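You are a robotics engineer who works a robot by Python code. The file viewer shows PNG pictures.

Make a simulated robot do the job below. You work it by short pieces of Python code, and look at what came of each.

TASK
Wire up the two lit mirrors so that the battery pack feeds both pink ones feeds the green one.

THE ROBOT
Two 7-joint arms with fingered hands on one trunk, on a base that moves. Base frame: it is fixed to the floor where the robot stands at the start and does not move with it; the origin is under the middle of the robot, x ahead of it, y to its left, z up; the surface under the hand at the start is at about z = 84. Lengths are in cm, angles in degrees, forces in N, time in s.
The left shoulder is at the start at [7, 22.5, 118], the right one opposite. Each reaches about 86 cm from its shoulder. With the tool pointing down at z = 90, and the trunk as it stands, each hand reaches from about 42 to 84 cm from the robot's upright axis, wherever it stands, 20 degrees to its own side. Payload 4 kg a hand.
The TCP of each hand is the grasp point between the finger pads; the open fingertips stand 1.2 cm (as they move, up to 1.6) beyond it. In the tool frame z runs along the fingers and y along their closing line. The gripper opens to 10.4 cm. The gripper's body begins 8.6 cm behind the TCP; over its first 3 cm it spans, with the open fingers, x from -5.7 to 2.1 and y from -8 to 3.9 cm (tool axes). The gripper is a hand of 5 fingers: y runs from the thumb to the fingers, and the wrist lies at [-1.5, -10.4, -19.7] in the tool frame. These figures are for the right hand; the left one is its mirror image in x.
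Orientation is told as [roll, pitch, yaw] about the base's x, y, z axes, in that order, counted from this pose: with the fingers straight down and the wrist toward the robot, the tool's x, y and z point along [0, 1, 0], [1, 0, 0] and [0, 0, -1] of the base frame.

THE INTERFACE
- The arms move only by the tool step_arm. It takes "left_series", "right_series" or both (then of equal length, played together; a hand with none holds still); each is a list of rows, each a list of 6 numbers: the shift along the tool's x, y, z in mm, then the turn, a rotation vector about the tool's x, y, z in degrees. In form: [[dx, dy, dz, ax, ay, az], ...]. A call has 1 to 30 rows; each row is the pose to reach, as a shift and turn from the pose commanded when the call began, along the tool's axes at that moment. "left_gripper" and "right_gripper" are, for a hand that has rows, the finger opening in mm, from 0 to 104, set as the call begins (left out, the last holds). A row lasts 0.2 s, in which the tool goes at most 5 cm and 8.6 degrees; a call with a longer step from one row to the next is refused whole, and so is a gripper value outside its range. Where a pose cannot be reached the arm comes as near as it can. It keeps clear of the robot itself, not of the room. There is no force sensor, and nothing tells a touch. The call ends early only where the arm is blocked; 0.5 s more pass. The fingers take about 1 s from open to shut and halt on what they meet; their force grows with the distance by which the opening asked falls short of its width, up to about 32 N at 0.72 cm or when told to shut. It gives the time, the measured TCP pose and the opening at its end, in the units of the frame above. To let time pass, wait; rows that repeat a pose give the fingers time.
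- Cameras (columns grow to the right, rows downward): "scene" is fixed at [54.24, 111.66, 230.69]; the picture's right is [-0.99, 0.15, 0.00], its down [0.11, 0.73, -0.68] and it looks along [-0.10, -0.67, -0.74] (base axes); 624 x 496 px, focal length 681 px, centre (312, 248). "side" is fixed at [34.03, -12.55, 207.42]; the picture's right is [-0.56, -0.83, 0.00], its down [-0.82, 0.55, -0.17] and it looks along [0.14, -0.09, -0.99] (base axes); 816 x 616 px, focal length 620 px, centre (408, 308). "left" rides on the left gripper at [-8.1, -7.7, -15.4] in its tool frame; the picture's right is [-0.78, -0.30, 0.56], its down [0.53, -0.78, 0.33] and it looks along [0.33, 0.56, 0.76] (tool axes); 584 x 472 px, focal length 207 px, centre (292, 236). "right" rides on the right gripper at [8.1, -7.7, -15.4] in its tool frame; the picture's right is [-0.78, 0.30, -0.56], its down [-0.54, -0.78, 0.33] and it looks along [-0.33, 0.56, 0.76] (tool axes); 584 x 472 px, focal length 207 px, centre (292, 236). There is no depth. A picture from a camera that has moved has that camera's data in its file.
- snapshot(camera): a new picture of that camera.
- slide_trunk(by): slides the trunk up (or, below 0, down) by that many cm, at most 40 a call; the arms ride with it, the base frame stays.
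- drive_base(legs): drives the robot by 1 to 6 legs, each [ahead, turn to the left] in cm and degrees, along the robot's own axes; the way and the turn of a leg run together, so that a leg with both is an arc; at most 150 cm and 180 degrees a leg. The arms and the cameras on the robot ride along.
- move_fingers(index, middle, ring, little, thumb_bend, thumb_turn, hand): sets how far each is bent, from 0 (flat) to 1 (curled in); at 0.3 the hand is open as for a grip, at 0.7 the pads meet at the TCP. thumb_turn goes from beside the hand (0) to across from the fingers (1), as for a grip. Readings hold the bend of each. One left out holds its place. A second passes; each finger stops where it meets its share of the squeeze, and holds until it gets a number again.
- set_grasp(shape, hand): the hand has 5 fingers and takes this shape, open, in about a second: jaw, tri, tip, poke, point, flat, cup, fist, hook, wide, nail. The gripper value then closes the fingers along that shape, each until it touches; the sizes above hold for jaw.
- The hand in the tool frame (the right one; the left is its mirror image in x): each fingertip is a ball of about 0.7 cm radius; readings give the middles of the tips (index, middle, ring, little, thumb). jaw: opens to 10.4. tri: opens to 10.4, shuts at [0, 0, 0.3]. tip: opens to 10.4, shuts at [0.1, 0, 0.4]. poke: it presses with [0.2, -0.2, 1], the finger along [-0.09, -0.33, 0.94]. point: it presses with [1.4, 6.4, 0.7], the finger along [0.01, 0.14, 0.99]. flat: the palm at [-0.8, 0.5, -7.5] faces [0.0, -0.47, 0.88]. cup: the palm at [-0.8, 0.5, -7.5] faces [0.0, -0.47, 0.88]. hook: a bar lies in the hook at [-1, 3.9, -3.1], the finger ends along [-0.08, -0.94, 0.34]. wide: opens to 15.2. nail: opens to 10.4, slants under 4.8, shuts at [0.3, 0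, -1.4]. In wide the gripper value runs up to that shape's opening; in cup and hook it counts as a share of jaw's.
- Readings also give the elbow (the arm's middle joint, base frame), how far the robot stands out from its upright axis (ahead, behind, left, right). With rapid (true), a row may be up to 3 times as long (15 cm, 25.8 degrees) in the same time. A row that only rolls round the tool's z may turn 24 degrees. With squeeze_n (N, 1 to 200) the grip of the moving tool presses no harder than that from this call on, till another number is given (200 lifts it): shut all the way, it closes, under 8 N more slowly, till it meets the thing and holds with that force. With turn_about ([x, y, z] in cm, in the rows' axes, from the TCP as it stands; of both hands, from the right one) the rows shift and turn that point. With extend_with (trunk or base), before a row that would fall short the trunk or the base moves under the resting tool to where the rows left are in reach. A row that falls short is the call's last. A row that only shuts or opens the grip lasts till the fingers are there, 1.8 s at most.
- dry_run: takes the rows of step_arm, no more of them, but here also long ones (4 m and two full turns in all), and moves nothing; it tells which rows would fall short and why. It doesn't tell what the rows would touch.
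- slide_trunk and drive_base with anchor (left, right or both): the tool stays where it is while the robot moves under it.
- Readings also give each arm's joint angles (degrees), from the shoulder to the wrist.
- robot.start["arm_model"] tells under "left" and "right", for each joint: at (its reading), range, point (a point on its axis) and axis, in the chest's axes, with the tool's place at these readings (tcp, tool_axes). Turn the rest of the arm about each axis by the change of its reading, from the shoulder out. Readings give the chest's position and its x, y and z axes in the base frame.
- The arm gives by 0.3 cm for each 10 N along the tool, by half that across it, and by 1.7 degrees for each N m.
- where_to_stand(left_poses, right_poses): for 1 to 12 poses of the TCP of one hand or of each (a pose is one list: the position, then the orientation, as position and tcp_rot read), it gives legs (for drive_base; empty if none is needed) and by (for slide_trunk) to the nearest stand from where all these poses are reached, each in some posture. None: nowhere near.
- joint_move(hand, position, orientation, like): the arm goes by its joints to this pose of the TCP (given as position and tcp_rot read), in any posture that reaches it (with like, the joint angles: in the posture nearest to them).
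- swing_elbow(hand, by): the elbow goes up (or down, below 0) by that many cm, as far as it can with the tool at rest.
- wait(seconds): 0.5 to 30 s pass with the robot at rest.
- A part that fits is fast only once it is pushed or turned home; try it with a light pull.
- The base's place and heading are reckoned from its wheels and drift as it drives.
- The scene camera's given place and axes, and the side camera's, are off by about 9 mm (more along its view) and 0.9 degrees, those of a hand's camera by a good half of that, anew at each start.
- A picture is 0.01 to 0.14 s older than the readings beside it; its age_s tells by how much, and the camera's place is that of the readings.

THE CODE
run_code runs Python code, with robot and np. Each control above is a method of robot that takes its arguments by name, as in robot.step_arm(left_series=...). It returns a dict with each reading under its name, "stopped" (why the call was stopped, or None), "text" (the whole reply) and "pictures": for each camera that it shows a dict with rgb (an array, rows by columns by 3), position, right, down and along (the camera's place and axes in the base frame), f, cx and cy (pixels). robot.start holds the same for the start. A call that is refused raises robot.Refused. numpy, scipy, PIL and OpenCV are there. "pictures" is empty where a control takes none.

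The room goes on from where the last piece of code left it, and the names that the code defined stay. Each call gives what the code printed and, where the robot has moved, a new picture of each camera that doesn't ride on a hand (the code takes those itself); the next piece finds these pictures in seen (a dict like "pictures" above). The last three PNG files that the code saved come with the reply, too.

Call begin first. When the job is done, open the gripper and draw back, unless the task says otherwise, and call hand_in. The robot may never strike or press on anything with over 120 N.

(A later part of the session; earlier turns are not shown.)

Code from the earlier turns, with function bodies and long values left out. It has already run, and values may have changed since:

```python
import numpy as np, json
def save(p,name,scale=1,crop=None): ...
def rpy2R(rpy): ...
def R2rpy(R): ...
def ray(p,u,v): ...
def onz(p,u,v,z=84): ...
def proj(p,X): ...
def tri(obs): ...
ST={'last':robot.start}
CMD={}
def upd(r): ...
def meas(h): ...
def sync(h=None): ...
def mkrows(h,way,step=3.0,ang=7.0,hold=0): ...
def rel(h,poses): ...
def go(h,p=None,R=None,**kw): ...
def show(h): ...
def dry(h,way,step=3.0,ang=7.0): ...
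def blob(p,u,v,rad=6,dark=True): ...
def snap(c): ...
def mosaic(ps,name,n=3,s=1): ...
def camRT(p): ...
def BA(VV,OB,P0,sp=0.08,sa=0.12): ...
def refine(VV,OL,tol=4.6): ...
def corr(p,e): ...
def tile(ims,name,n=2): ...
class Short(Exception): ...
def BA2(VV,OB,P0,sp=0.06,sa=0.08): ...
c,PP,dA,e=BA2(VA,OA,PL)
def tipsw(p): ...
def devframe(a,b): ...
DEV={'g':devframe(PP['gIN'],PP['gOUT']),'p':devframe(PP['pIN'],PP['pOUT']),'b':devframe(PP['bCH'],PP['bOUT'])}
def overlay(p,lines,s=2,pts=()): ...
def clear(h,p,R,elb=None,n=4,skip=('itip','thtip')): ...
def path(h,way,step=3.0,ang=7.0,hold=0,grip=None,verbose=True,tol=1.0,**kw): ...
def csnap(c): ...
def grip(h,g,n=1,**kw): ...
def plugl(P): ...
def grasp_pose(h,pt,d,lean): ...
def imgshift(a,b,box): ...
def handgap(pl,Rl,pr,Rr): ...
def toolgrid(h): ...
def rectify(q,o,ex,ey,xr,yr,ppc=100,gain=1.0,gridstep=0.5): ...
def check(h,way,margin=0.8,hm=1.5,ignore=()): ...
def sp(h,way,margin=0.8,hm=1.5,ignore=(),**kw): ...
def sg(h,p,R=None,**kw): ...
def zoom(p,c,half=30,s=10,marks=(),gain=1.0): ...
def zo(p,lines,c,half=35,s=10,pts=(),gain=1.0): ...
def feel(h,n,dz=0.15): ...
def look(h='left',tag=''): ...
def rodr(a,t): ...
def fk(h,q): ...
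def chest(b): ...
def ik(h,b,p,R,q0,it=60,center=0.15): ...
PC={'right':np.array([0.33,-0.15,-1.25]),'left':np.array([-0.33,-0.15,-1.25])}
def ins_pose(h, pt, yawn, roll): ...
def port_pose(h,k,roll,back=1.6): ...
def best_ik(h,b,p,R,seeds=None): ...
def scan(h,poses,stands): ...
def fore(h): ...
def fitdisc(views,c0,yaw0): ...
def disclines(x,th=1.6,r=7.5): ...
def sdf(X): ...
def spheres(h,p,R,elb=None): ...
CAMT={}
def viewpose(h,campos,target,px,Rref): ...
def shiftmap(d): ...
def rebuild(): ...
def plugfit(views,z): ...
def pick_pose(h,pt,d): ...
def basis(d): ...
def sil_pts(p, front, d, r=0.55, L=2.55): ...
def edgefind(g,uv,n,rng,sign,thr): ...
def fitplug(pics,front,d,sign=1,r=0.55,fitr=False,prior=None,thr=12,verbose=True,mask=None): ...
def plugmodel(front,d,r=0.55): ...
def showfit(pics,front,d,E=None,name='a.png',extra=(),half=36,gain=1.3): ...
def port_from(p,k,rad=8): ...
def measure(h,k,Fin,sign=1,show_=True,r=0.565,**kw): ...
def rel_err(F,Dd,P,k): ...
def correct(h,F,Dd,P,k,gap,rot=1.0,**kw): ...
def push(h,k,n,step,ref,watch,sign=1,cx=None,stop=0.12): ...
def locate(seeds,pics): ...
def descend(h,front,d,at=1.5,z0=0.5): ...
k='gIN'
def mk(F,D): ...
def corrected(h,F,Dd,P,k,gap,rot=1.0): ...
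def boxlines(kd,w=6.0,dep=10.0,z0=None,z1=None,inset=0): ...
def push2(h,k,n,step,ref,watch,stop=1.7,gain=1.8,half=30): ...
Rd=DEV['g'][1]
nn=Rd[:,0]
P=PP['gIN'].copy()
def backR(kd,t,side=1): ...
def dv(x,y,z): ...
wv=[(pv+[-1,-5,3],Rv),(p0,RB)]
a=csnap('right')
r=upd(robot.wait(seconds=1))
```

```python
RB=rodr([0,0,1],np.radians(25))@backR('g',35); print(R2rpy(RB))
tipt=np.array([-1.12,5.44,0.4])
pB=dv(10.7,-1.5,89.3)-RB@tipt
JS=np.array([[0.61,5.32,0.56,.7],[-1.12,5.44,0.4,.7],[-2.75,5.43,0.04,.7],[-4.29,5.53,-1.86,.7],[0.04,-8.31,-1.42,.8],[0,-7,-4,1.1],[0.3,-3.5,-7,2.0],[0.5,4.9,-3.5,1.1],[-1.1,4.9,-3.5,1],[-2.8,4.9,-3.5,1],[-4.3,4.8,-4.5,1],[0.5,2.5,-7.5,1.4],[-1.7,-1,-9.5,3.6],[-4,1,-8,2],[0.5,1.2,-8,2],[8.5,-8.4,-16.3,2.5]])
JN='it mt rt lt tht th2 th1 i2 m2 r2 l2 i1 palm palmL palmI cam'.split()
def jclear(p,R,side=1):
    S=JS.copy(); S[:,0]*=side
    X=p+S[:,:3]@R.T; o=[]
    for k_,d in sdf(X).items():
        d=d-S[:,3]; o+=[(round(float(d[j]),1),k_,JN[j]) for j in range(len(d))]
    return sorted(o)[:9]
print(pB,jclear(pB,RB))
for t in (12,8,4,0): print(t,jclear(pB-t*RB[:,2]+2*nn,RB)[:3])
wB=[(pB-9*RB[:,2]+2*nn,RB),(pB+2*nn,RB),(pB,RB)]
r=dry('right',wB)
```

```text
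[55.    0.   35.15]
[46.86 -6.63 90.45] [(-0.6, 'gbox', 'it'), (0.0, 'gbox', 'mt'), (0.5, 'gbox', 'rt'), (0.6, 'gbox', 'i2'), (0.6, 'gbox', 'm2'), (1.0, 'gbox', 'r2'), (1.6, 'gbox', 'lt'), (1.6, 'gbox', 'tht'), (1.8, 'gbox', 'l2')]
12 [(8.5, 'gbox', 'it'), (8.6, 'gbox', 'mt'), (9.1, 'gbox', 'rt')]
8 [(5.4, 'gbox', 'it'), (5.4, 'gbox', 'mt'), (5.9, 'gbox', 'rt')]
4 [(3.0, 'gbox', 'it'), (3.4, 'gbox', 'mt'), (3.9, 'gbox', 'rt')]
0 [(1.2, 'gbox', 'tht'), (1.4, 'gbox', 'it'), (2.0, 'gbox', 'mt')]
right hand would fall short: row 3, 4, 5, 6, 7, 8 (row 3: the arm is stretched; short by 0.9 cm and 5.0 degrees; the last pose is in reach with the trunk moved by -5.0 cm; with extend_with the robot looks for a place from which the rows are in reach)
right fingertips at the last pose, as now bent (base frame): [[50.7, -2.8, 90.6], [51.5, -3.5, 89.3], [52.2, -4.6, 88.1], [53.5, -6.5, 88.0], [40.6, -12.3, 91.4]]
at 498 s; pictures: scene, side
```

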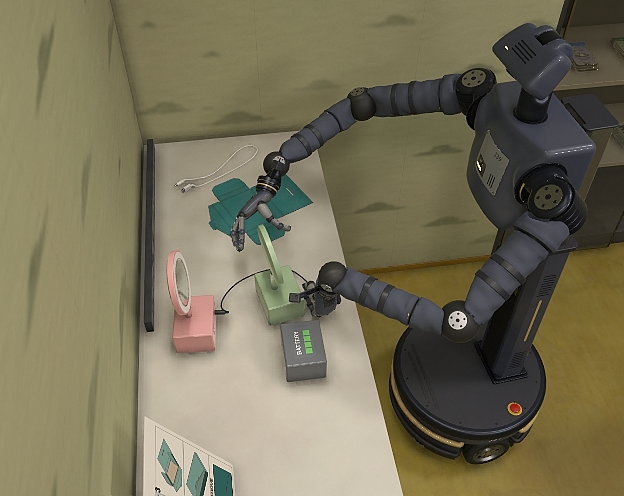

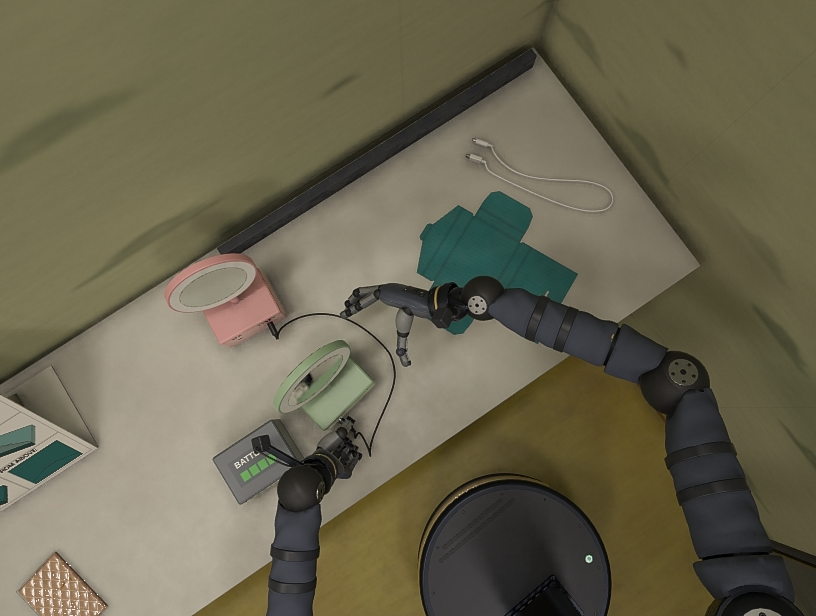

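```python
r=upd(robot.move_fingers(index=0.45,middle=0.45,ring=0.45,little=0.45,thumb_turn=0.55,hand='right')); r=upd(robot.wait(seconds=0.5)); print(r['right_fingertips'],r['right_bend'])
T=np.array(r['right_fingertips']); JS[:5,:3]=T
JS[5,:3]=T[4]*0.6+0.4*np.array([0.3,-3.5,-7]); JS[7:11,1]=4.4
for yw in (0,6,10,14):
  for t in (25,35):
    RB=rodr([0,0,1],np.radians(yw))@backR('g',t); pB=dv(10.75,-1.5,90.2)-RB@T[0]
    rr=robot.dry_run(right_series=rel('right',mkrows('right',[(pB-9*RB[:,2]+2*nn,RB),(pB+2*nn,RB),(pB,RB)],3,7)))
    print(yw,t,rr['text'].split('\n')[0][:110],jclear(pB,RB)[:7])
a=csnap('right'); save(a,'a.png',2)
```

```text
[[0.61, 4.28, 0.53], [-1.06, 4.0, 0.44], [-2.89, 3.9, 0.07], [-4.19, 4.16, -1.37], [7.68, -7.57, -4.47]] [0.42, 0.44, 0.45, 0.45, 0.0, 0.52]
0 25 every row is in reach [(-0.3, 'gbox', 'rt'), (-0.2, 'gbox', 'i2'), (-0.2, 'gbox', 'mt'), (-0.1, 'gbox', 'lt'), (-0.1, 'gbox', 'm2'), (0.0, 'gbox', 'r2'), (0.1, 'gbox', 'it')]
0 35 every row is in reach [(-0.3, 'gbox', 'rt'), (-0.2, 'gbox', 'mt'), (-0.1, 'gbox', 'lt'), (-0.1, 'gbox', 'm2'), (0.1, 'gbox', 'i2'), (0.1, 'gbox', 'it'), (0.1, 'gbox', 'r2')]
6 25 every row is in reach [(-0.1, 'gbox', 'mt'), (-0.1, 'gbox', 'rt'), (0.1, 'gbox', 'it'), (0.2, 'gbox', 'i2'), (0.3, 'gbox', 'lt'), (0.3, 'gbox', 'm2'), (0.5, 'gbox', 'r2')]
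6 35 every row is in reach [(-0.1, 'gbox', 'mt'), (-0.1, 'gbox', 'rt'), (0.1, 'gbox', 'it'), (0.3, 'gbox', 'm2'), (0.4, 'gbox', 'i2'), (0.4, 'gbox', 'lt'), (0.5, 'gbox', 'r2')]
10 25 right hand would fall short: row 3, 4, 5, 6 (row 3: the arm is stretched; short by 1.2 cm and 3.0 degrees; ano [(-0.1, 'gbox', 'mt'), (0.0, 'gbox', 'rt'), (0.1, 'gbox', 'it'), (0.4, 'gbox', 'i2'), (0.6, 'gbox', 'lt'), (0.6, 'gbox', 'm2'), (0.8, 'gbox', 'r2')]
10 35 every row is in reach [(-0.0, 'gbox', 'mt'), (0.1, 'gbox', 'it'), (0.1, 'gbox', 'rt'), (0.6, 'gbox', 'i2'), (0.6, 'gbox', 'm2'), (0.7, 'gbox', 'lt'), (0.9, 'gbox', 'r2')]
14 25 right hand would fall short: row 2, 3, 4, 5, 6, 7 (row 2: the arm is stretched; short by 0.4 cm and 1.0 degree [(-0.0, 'gbox', 'mt'), (0.1, 'gbox', 'it'), (0.1, 'gbox', 'rt'), (0.7, 'gbox', 'i2'), (0.8, 'gbox', 'lt'), (0.9, 'gbox', 'm2'), (1.1, 'gbox', 'r2')]
14 35 right hand would fall short: row 2, 3, 4, 5 (row 2: the arm is stretched; short by 0.9 cm and 3.0 degrees; ano [(0.0, 'gbox', 'mt'), (0.1, 'gbox', 'it'), (0.3, 'gbox', 'rt'), (0.8, 'gbox', 'i2'), (0.9, 'gbox', 'm2'), (1.0, 'gbox', 'lt'), (1.2, 'gbox', 'r2')]
at 500 s; pictures: scene, side, a.png
```

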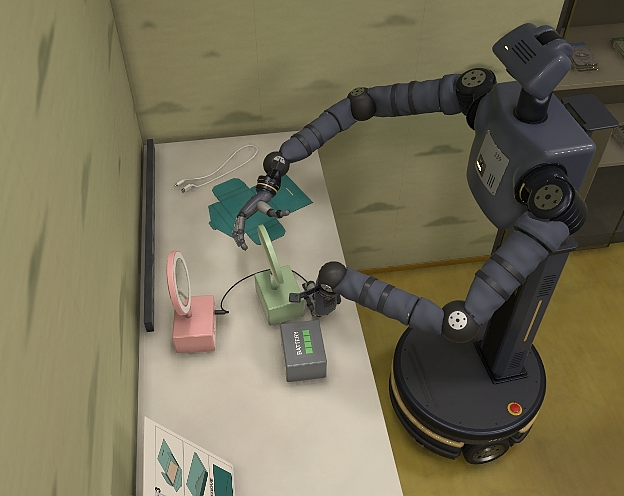

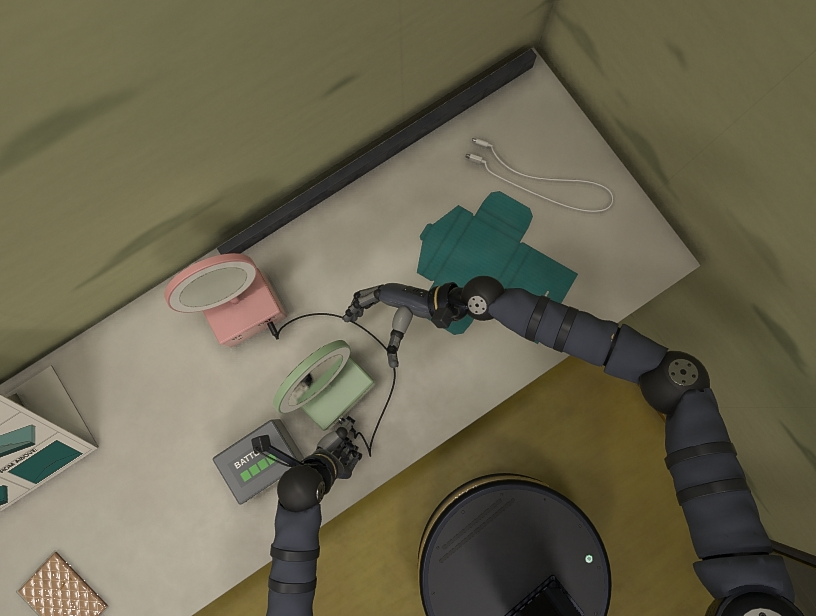

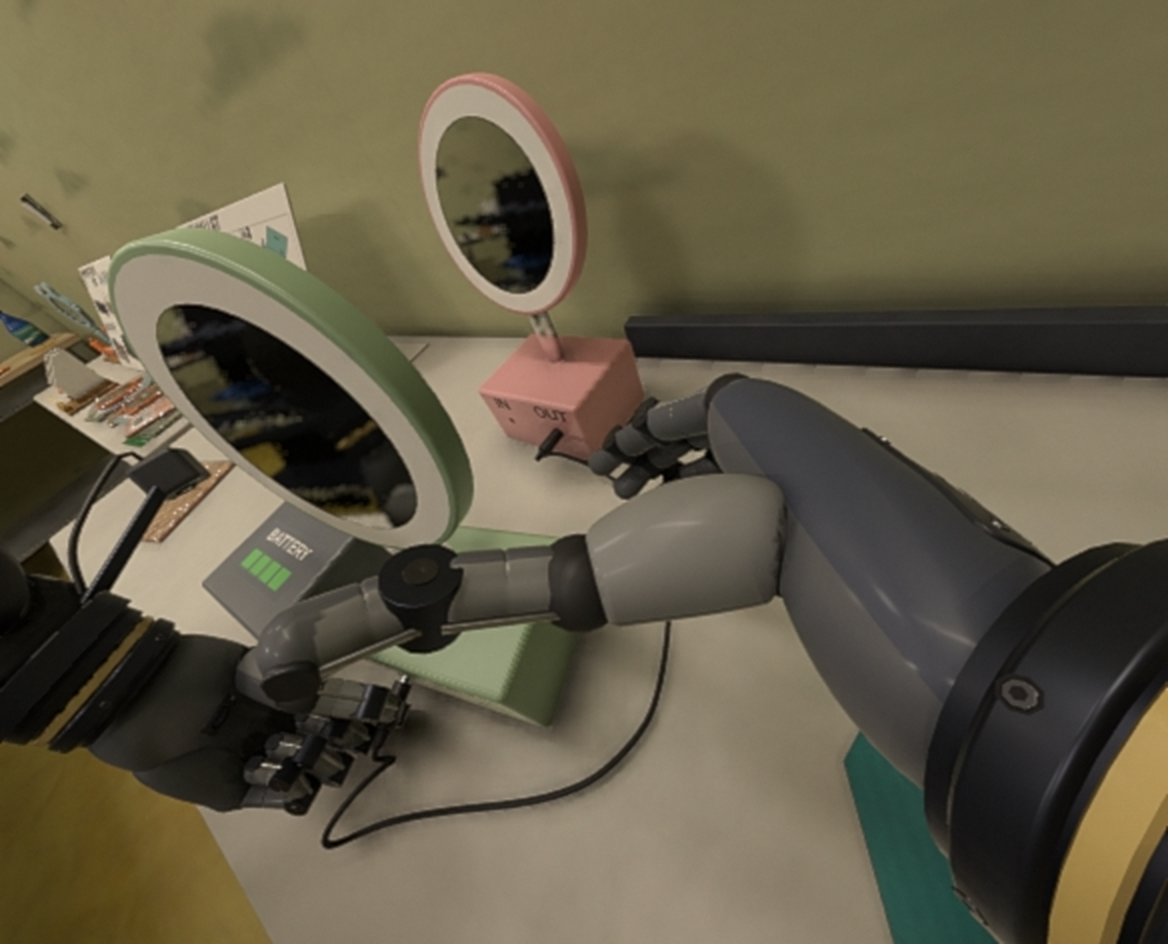

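```python
r=upd(robot.move_fingers(thumb_turn=0.85,hand='right')); r=upd(robot.wait(seconds=0.5)); print(r['right_fingertips'],r['right_bend'])
T=np.array(r['right_fingertips']); JS[:5,:3]=T
JS[5,:3]=T[4]*0.6+0.4*np.array([0.8,-3.5,-7]); JS[6,:3]=[1.2,-3,-7]
RB=rodr([0,0,1],np.radians(8))@backR('g',35); pB=dv(10.8,-1.5,90.2)-RB@T[0]
print(jclear(pB,RB)); print(jclear(pB+1.3*nn,RB)); print(jclear(pB+1.3*nn-4*RB[:,2],RB))
path('right',[(pB-9*RB[:,2]+1.3*nn,RB),(pB-3*RB[:,2]+1.3*nn,RB)],step=1.5,hold=1)
a=csnap('right'); overlay(a,boxlines('g',w=6.3),2,[PP['gIN'],PP['gOUT']]).save('a.png')
```

```text
[[0.64, 3.97, 0.41], [-1.06, 4.0, 0.44], [-2.89, 3.9, 0.07], [-4.19, 4.16, -1.37], [4.29, -8.41, -2.21]] [0.45, 0.44, 0.45, 0.45, 0.0, 0.8]
[(0.1, 'gbox', 'it'), (0.3, 'gbox', 'mt'), (0.4, 'gbox', 'rt'), (0.7, 'gbox', 'i2'), (0.8, 'gbox', 'm2'), (0.9, 'gbox', 'lt'), (1.0, 'gbox', 'r2'), (1.9, 'gbox', 'th1'), (1.9, 'gbox', 'th2')]
[(1.4, 'gbox', 'it'), (1.6, 'gbox', 'mt'), (1.7, 'gbox', 'rt'), (1.9, 'gbox', 'th1'), (1.9, 'gbox', 'th2'), (2.0, 'gbox', 'i2'), (2.1, 'gbox', 'm2'), (2.2, 'gbox', 'lt'), (2.3, 'gbox', 'palm')]
[(2.0, 'gbox', 'it'), (2.0, 'gbox', 'mt'), (2.3, 'gbox', 'rt'), (3.7, 'gbox', 'lt'), (3.8, 'gbox', 'i2'), (3.8, 'gbox', 'm2'), (3.8, 'gdisc', 'th2'), (4.1, 'gdisc', 'th1'), (4.3, 'gbox', 'r2')]
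right p [49.96 -7.64 91.47] rpy [55.0, 0.0, 18.2] err [-0.12  0.11 -0.16] 0.0 open 11.63 elb [17.24, -36.2, 110.85] q [62.3, 14.0, -70.6, 32.9, 132.0, -42.0, -16.5] t 503.0
at 503 s; pictures: scene, side, a.png
```

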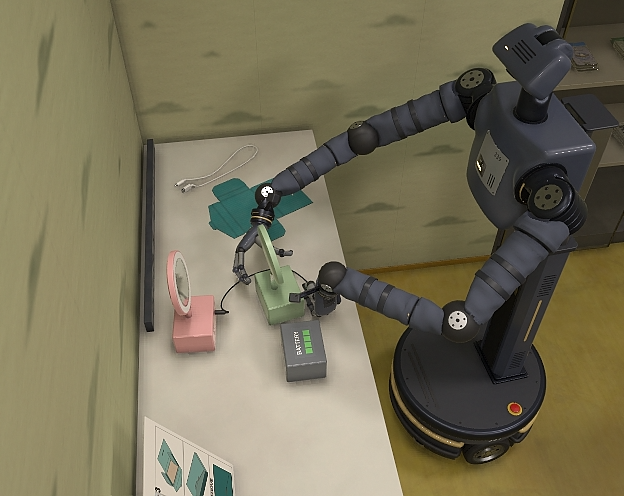

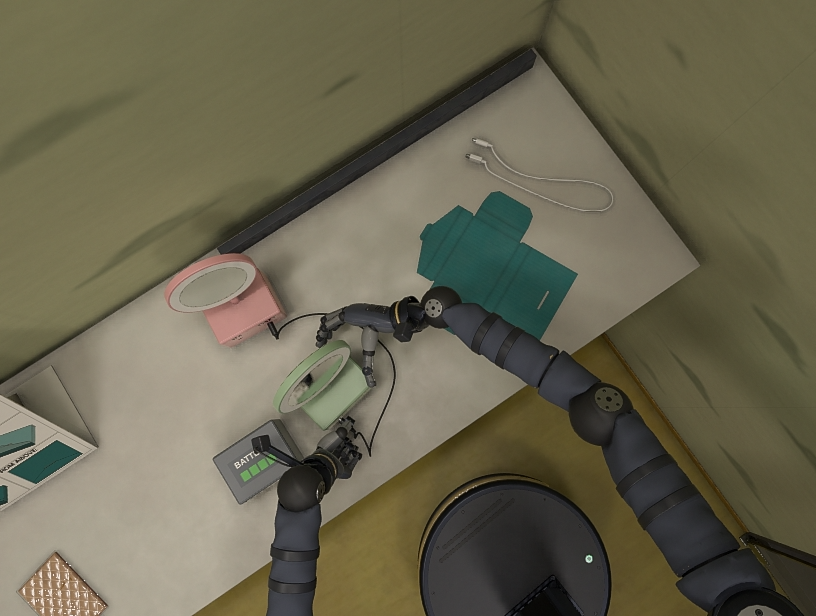

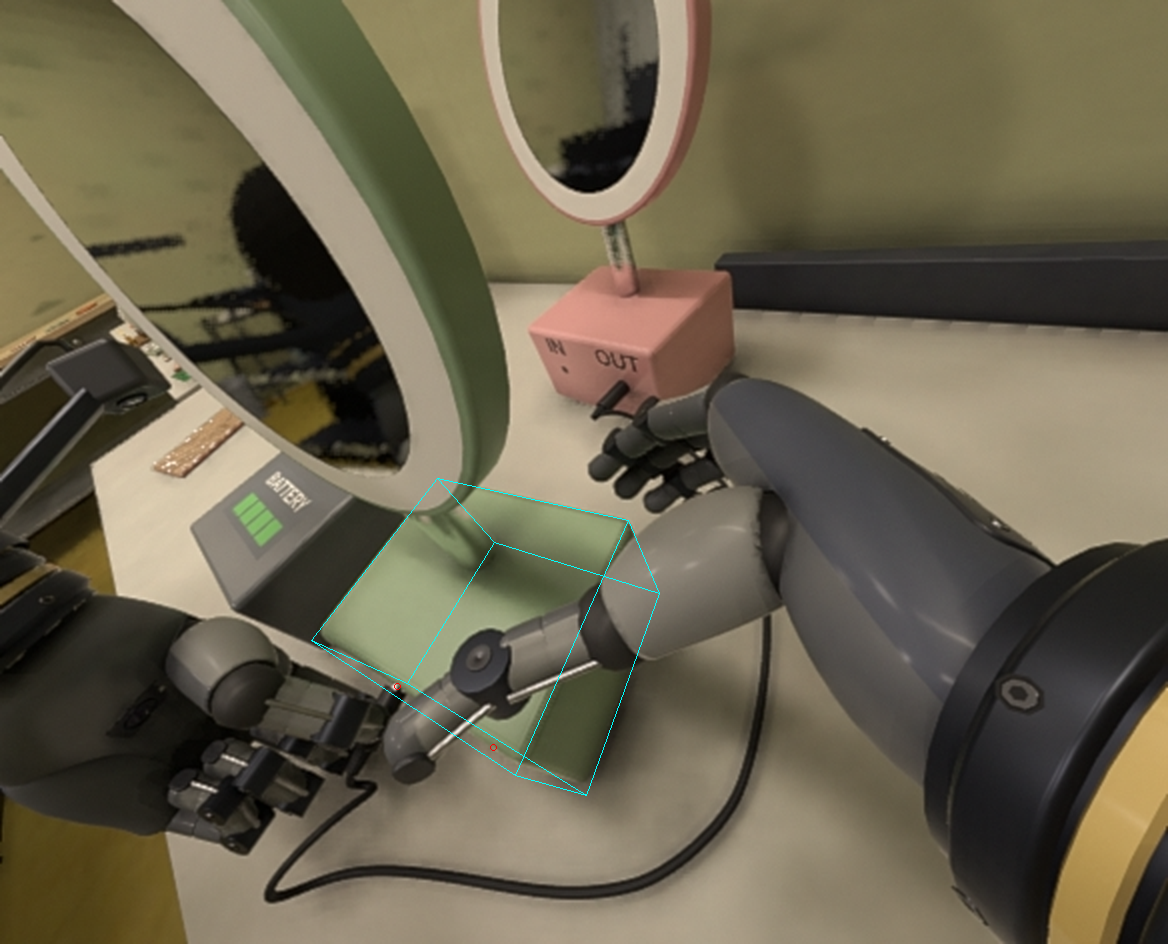

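```python
path('right',[(pB+1.0*nn,RB)],step=1.0,hold=2)
b0=csnap('left'); ims=[]
for i in range(5):
    go('right',CMD['right'][0]-0.22*nn,hold=1,verbose=False); a=csnap('right'); b=csnap('left'); pos,R=meas('right')
    print(i,'tip',(Rd.T@(pos+R@np.array(a['tips'][0])-DEV['g'][0])).round(2),'lag',Rd.T@(pos-CMD['right'][0]),'Llag',Rd.T@(meas('left')[0]-CMD['left'][0]),a['tips'][0],'box in left',imgshift(b0,b,(450,120,520,200)))
    ims.append(zoom(a,(300,240),40,4,gain=1.4))
tile(ims,'a.png',5); save(a,'b.png',2)
```

```text
right p [48.85 -5.21 89.8 ] rpy [55.0, 0.0, 18.2] err [-0.17  0.26 -0.11] 0.0 open 11.63 elb [16.98, -35.3, 110.29] q [60.7, 12.2, -72.4, 33.3, 133.4, -38.8, -17.6] t 504.3
0 tip [11.4  -1.33  2.02] lag [-0.18  0.17 -0.06] Llag [-0.15 -0.04 -0.06] [0.64, 3.97, 0.41] box in left [-0.05 -0.07]
1 tip [11.31 -1.42  2.03] lag [-0.05  0.09 -0.04] Llag [-0.15 -0.04 -0.06] [0.64, 3.97, 0.41] box in left [-0.01  0.04]
2 tip [11.06 -1.32  2.02] lag [-0.08  0.19 -0.04] Llag [-0.15 -0.04 -0.06] [0.64, 3.97, 0.41] box in left [-0.03 -0.03]
3 tip [10.88 -1.37  2.04] lag [-0.08  0.14  0.04] Llag [-0.15 -0.03 -0.06] [0.57, 4.01, 0.44] box in left [-0.05  0.07]
4 tip [10.8  -1.3   2.16] lag [ 0.12  0.25 -0.09] Llag [-0.14 -0.04 -0.07] [0.77, 3.94, 0.28] box in left [-0.16  0.24]
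at 508 s; pictures: scene, side, a.png, b.png
```

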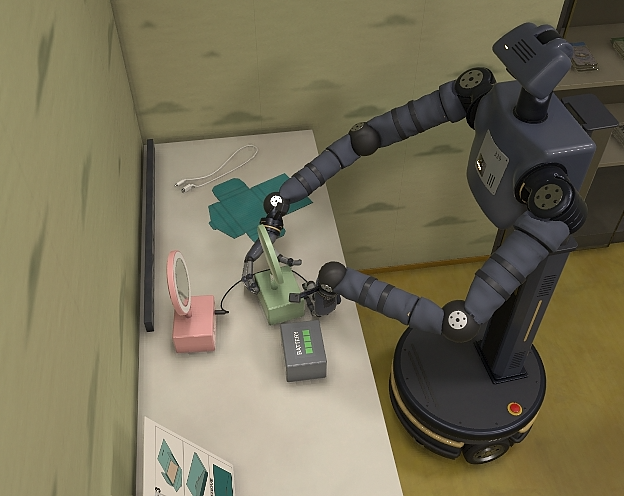

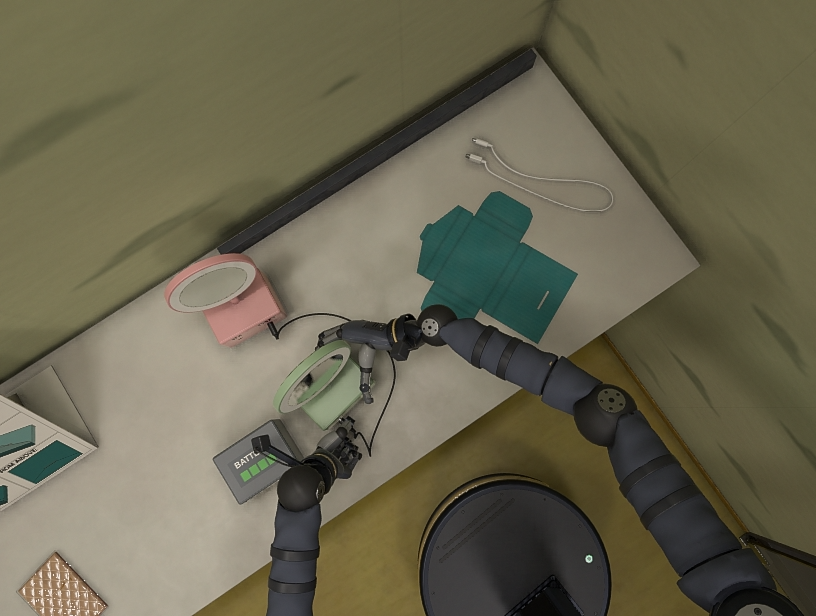

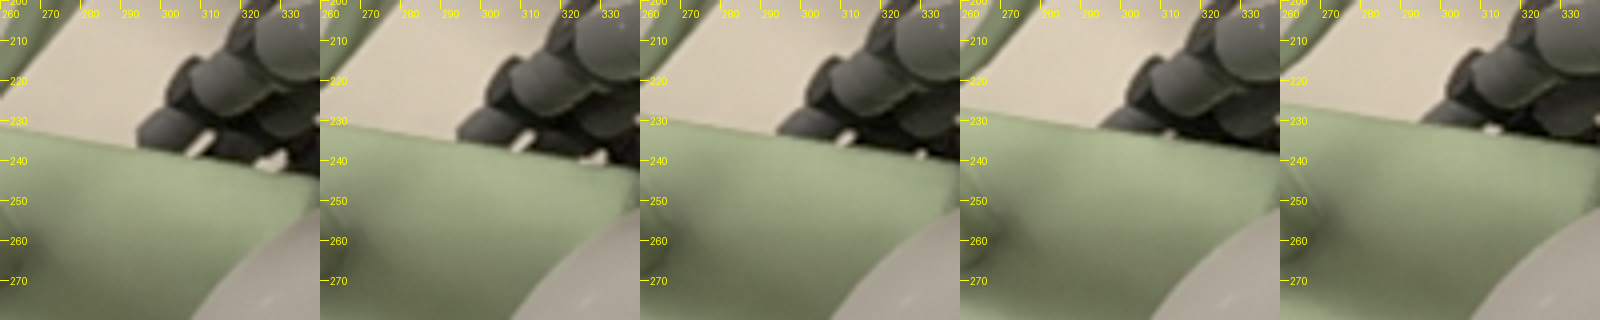

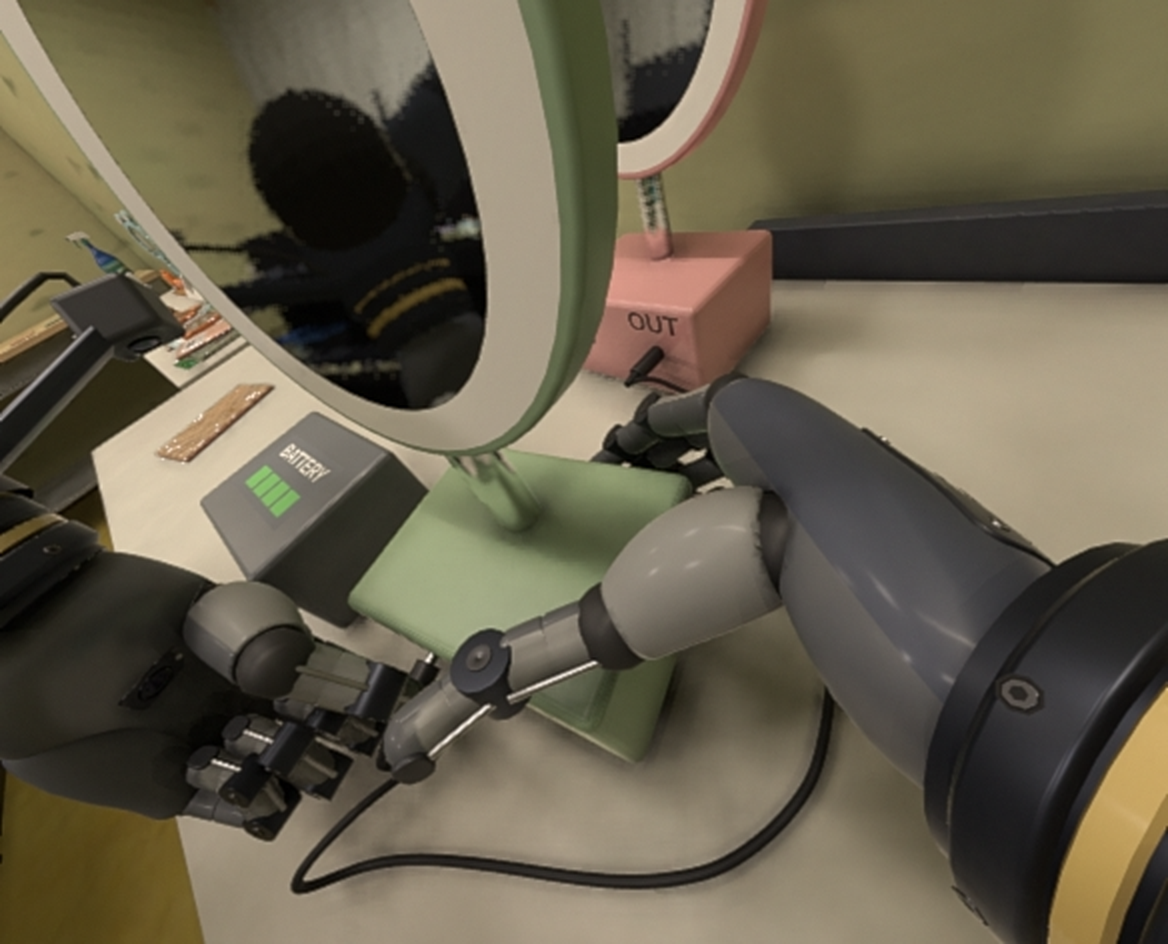

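```python
ims=[];ims2=[]; a0=csnap('right')
def step2(dl,dr):
    if dr: go('right',CMD['right'][0]-dr*nn,hold=0,verbose=False)
    go('left',CMD['left'][0]+dl*nn,hold=1,verbose=False); a=csnap('right'); b=csnap('left')
    print('cmd',(Rd.T@(CMD['left'][0]-P))[0].round(2),'Llag',Rd.T@(meas('left')[0]-CMD['left'][0]),'Rlag',Rd.T@(meas('right')[0]-CMD['right'][0]),ST['last']['left_opening'],b['tips'][0],b['tips'][4],'box in left',imgshift(b0,b,(450,120,520,200)))
    ims.append(zoom(a,(210,333),18,10,gain=1.6)); ims2.append(zoom(b,(285,272),30,6,gain=1.6)); return a,b
a,b=step2(0.25,0); a,b=step2(0.2,0.1); a,b=step2(0.17,0.1); a,b=step2(0.17,0.1)
tile(ims+ims2,'a.png',4)
```

```text
cmd -1.51 Llag [-0.37 -0.01 -0.18] Rlag [ 0.15  0.2  -0.05] 0.51 [-0.67, 0.74, -1.3] [-0.31, -1.17, -1.59] box in left [-1.04  0.29]
cmd -1.31 Llag [-0.5  -0.02 -0.21] Rlag [-0.07  0.3   0.1 ] 0.52 [-0.67, 0.74, -1.3] [-0.31, -1.17, -1.59] box in left [-2.31  0.9 ]
cmd -1.14 Llag [-0.55  0.03 -0.21] Rlag [ 0.14 -0.03  0.22] 0.51 [-0.67, 0.74, -1.3] [-0.31, -1.17, -1.59] box in left [-2.98  2.4 ]
cmd -0.97 Llag [-0.45  0.04 -0.2 ] Rlag [ 0.39 -0.02  0.03] 0.51 [-0.67, 0.74, -1.3] [-0.21, -1.18, -1.55] box in left [-7.39  3.9 ]
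at 514 s; pictures: scene, side, a.png
```

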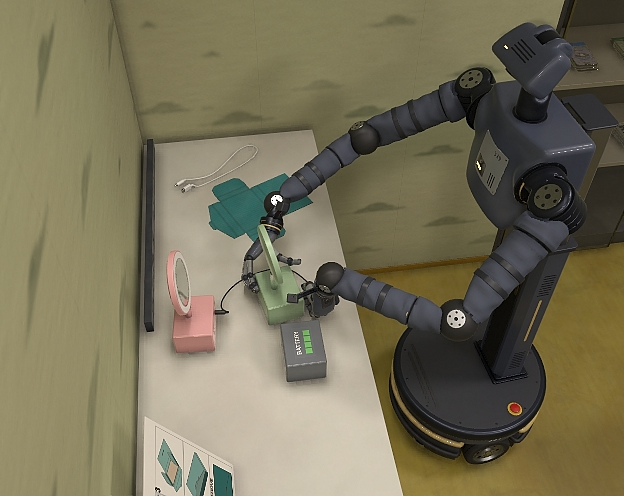

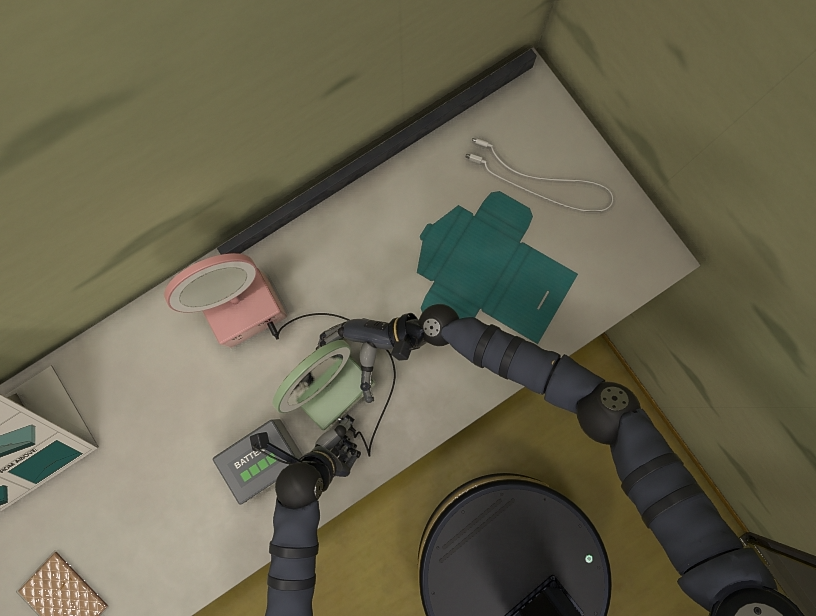

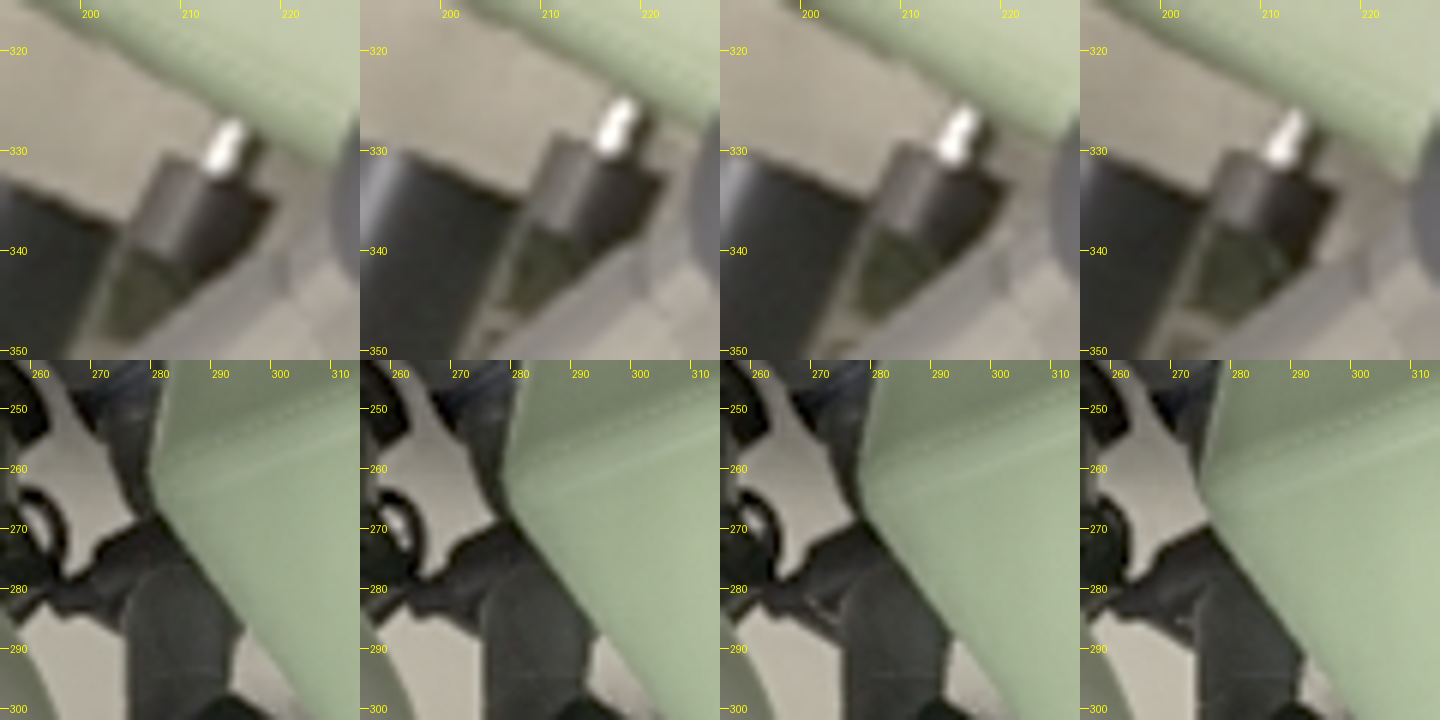

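```python
ims=[];ims2=[]
a,b=step2(-0.25,-0.15); a,b=step2(-0.17,0)
grip('left',0,squeeze_n=4); a,b=step2(0,0)
grip('left',11,n=2); a,b=step2(0,0)
tile(ims+ims2,'a.png',4)
```

```text
cmd -1.22 Llag [-0.29  0.02 -0.12] Rlag [0.38 0.27 0.31] 0.51 [-0.67, 0.74, -1.3] [-0.21, -1.18, -1.55] box in left [-5.76  3.66]
cmd -1.39 Llag [-0.16 -0.01 -0.11] Rlag [ 0.31 -0.01  0.09] 0.52 [-0.67, 0.74, -1.3] [-0.29, -1.14, -1.63] box in left [-5.24  2.81]
0 open 0.51 idx [-0.4, 0.84, -1.26] th [-0.14, -1.32, -1.5] mid [0.76, -0.17, -5.91] [0.75, 1.0, 1.0, 1.0, 0.5, 1.0]
cmd -1.39 Llag [-0.21  0.11 -0.08] Rlag [ 0.08  0.21 -0.02] 0.46 [-0.4, 0.84, -1.26] [-0.14, -1.32, -1.5] box in left [-7.61  4.77]
11 open 1.25 idx [-0.2, 1.23, -1.4] th [-0.32, -1.42, -1.54] mid [0.74, -0.43, -4.85] [0.73, 0.94, 0.98, 0.97, 0.5, 1.0]
cmd -1.39 Llag [-0.03 -0.05 -0.14] Rlag [0.25 0.25 0.01] 1.24 [-0.2, 1.23, -1.4] [-0.32, -1.42, -1.54] box in left [-10.33   4.19]
at 520 s; pictures: scene, side, a.png
```

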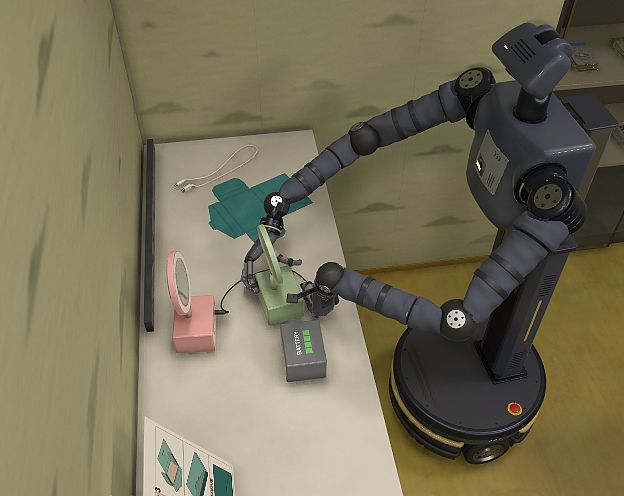

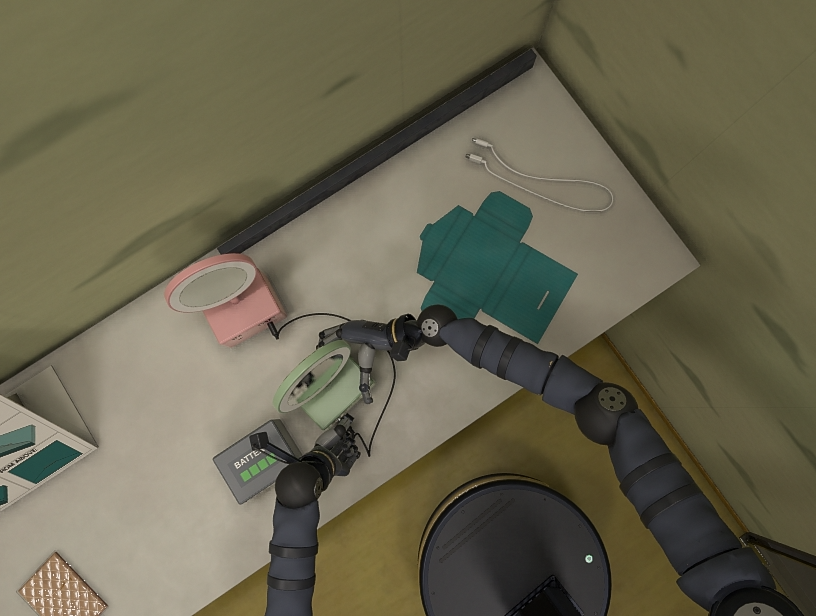

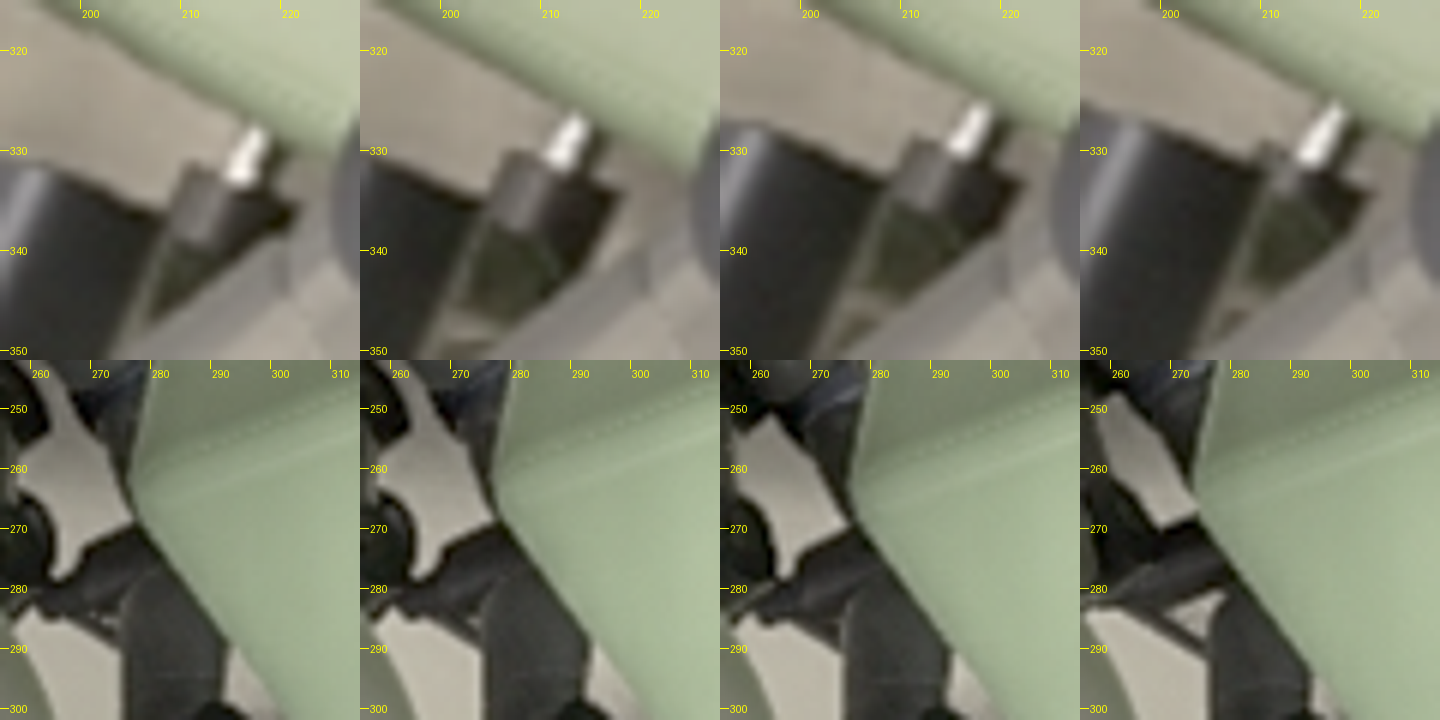

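```python
ims=[];ims2=[]
for i in range(4): a,b=step2(-0.27,0)
tile(ims+ims2,'a.png',4)
```

```text
cmd -1.66 Llag [ 0.02 -0.06 -0.06] Rlag [ 0.28  0.27 -0.11] 1.25 [-0.2, 1.23, -1.4] [-0.32, -1.36, -1.46] box in left [-3.92  1.27]
cmd -1.93 Llag [-0.   -0.13 -0.22] Rlag [ 0.38 -0.04 -0.04] 1.22 [-0.2, 1.23, -1.4] [-0.32, -1.36, -1.46] box in left [ 4.68 -1.37]
cmd -2.2 Llag [ 0.    0.04 -0.18] Rlag [0.24 0.2  0.03] 1.22 [-0.2, 1.23, -1.4] [-0.32, -1.36, -1.46] box in left [10.82 -3.7 ]
cmd -2.47 Llag [ 0.01 -0.1  -0.16] Rlag [ 0.17  0.2  -0.06] 1.22 [-0.2, 1.23, -1.4] [-0.32, -1.36, -1.46] box in left [16.52 -6.01]
at 525 s; pictures: scene, side, a.png
```

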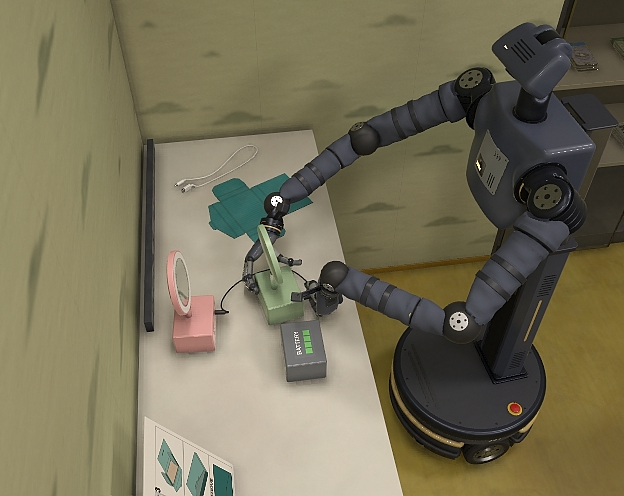

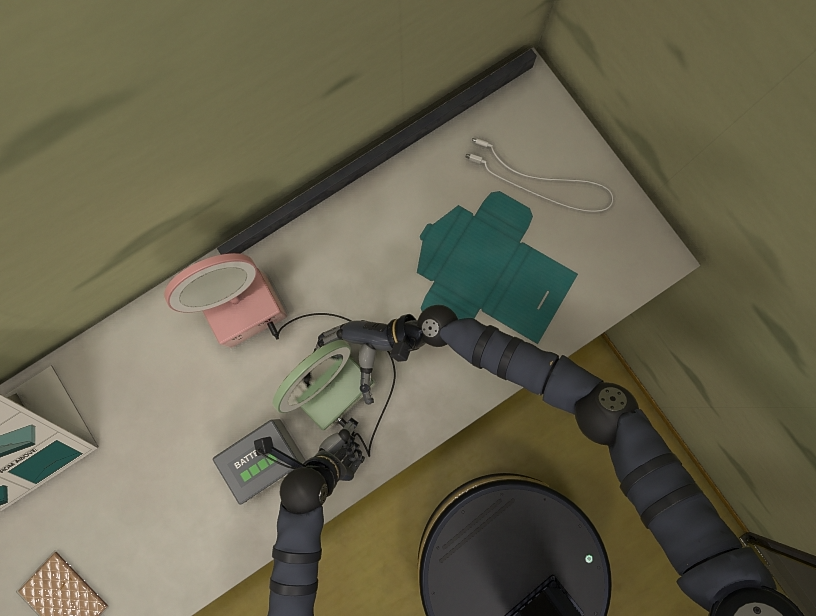

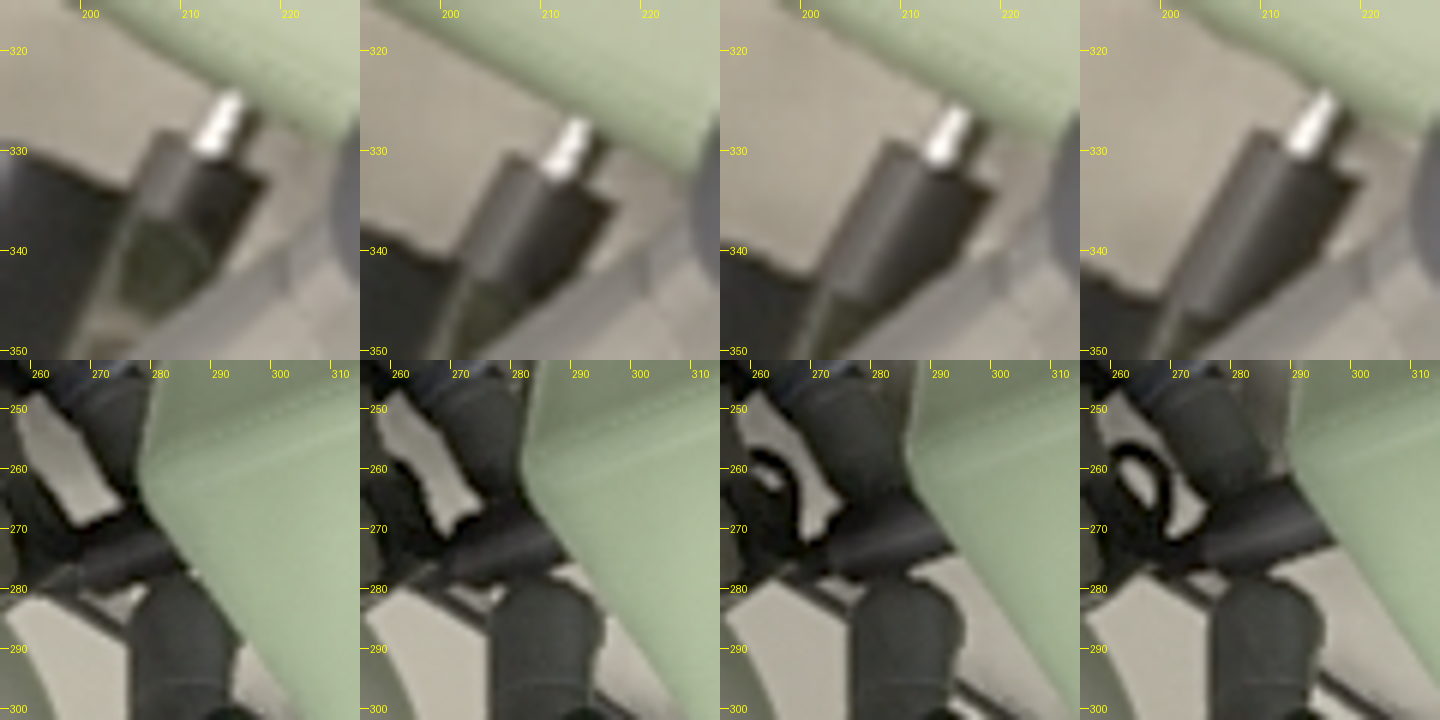

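```python
pos,R=meas('left')
F0,e=tri([(a,213.8,331.3),(b,302.5,265.0)]); print(F0,e)
def mk2(F,D):
    def mask(p,X):
        uv=proj(p,X)
        if np.linalg.norm(np.array(p['position'])-(meas('left')[0]+meas('left')[1]@CAMT['left'][0]))<2:
            return ((uv[:,0]<288)&(uv[:,0]>286)&(uv[:,1]<268))|((uv[:,0]<297)&(uv[:,0]>289)&(uv[:,1]>270))|(uv[:,0]<276)&(uv[:,1]<272)&(uv[:,0]>272)
        t=(F-X)@D; return (t<1.4)&(uv[:,1]<345)&~((uv[:,0]>212)&(uv[:,1]>339))&~((uv[:,0]>211)&(uv[:,0]<217)&(uv[:,1]<334))
    return mask
D0=nn+np.array([0,0,0.12])+0.0*Rd[:,1]; D0/=np.linalg.norm(D0)
F,Dd,E=fitplug([a,b],F0,D0,r=0.565,mask=mk2(F0,D0),prior=0.3,thr=7)
showfit([a,b],F,Dd,E,extra=[P],gain=1.8); rel_err(F,Dd,P,k); print('in tool',R.T@(F-pos),R.T@Dd,'n in tool',R.T@nn)
print('front rel',Rd.T@(F-P),'pinch rel P',Rd.T@(pos+R@PC['left']-P),'cmd',Rd.T@(CMD['left'][0]+CMD['left'][1]@PC['left']-P))
overlay(a,boxlines('g',w=6.3),3,[PP['gIN'],PP['gOUT']]).crop((400,550,1200,1250)).save('b.png')
```

```text
[39.82 -0.71 88.12] [array([-0.4,  0.4]), array([ 0.6, -0.2])]
front [39.82 -0.71 88.12] yaw 10.2 pitch 6.8 r 0.565 n [8, 11] med px 0.0
tip rel port (axial,left,up) [0.73 0.38 0.12] yaw err -0.0 pitch 6.8
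in tool [-2.4  -0.41 -1.69] [-0.97 -0.23  0.07] n in tool [-0.98 -0.13  0.13]
front rel [-0.26  0.38  0.  ] pinch rel P [-2.27 -0.23 -0.34] cmd [-2.28 -0.14 -0.17]
at 525 s; pictures: a.png, b.png
```

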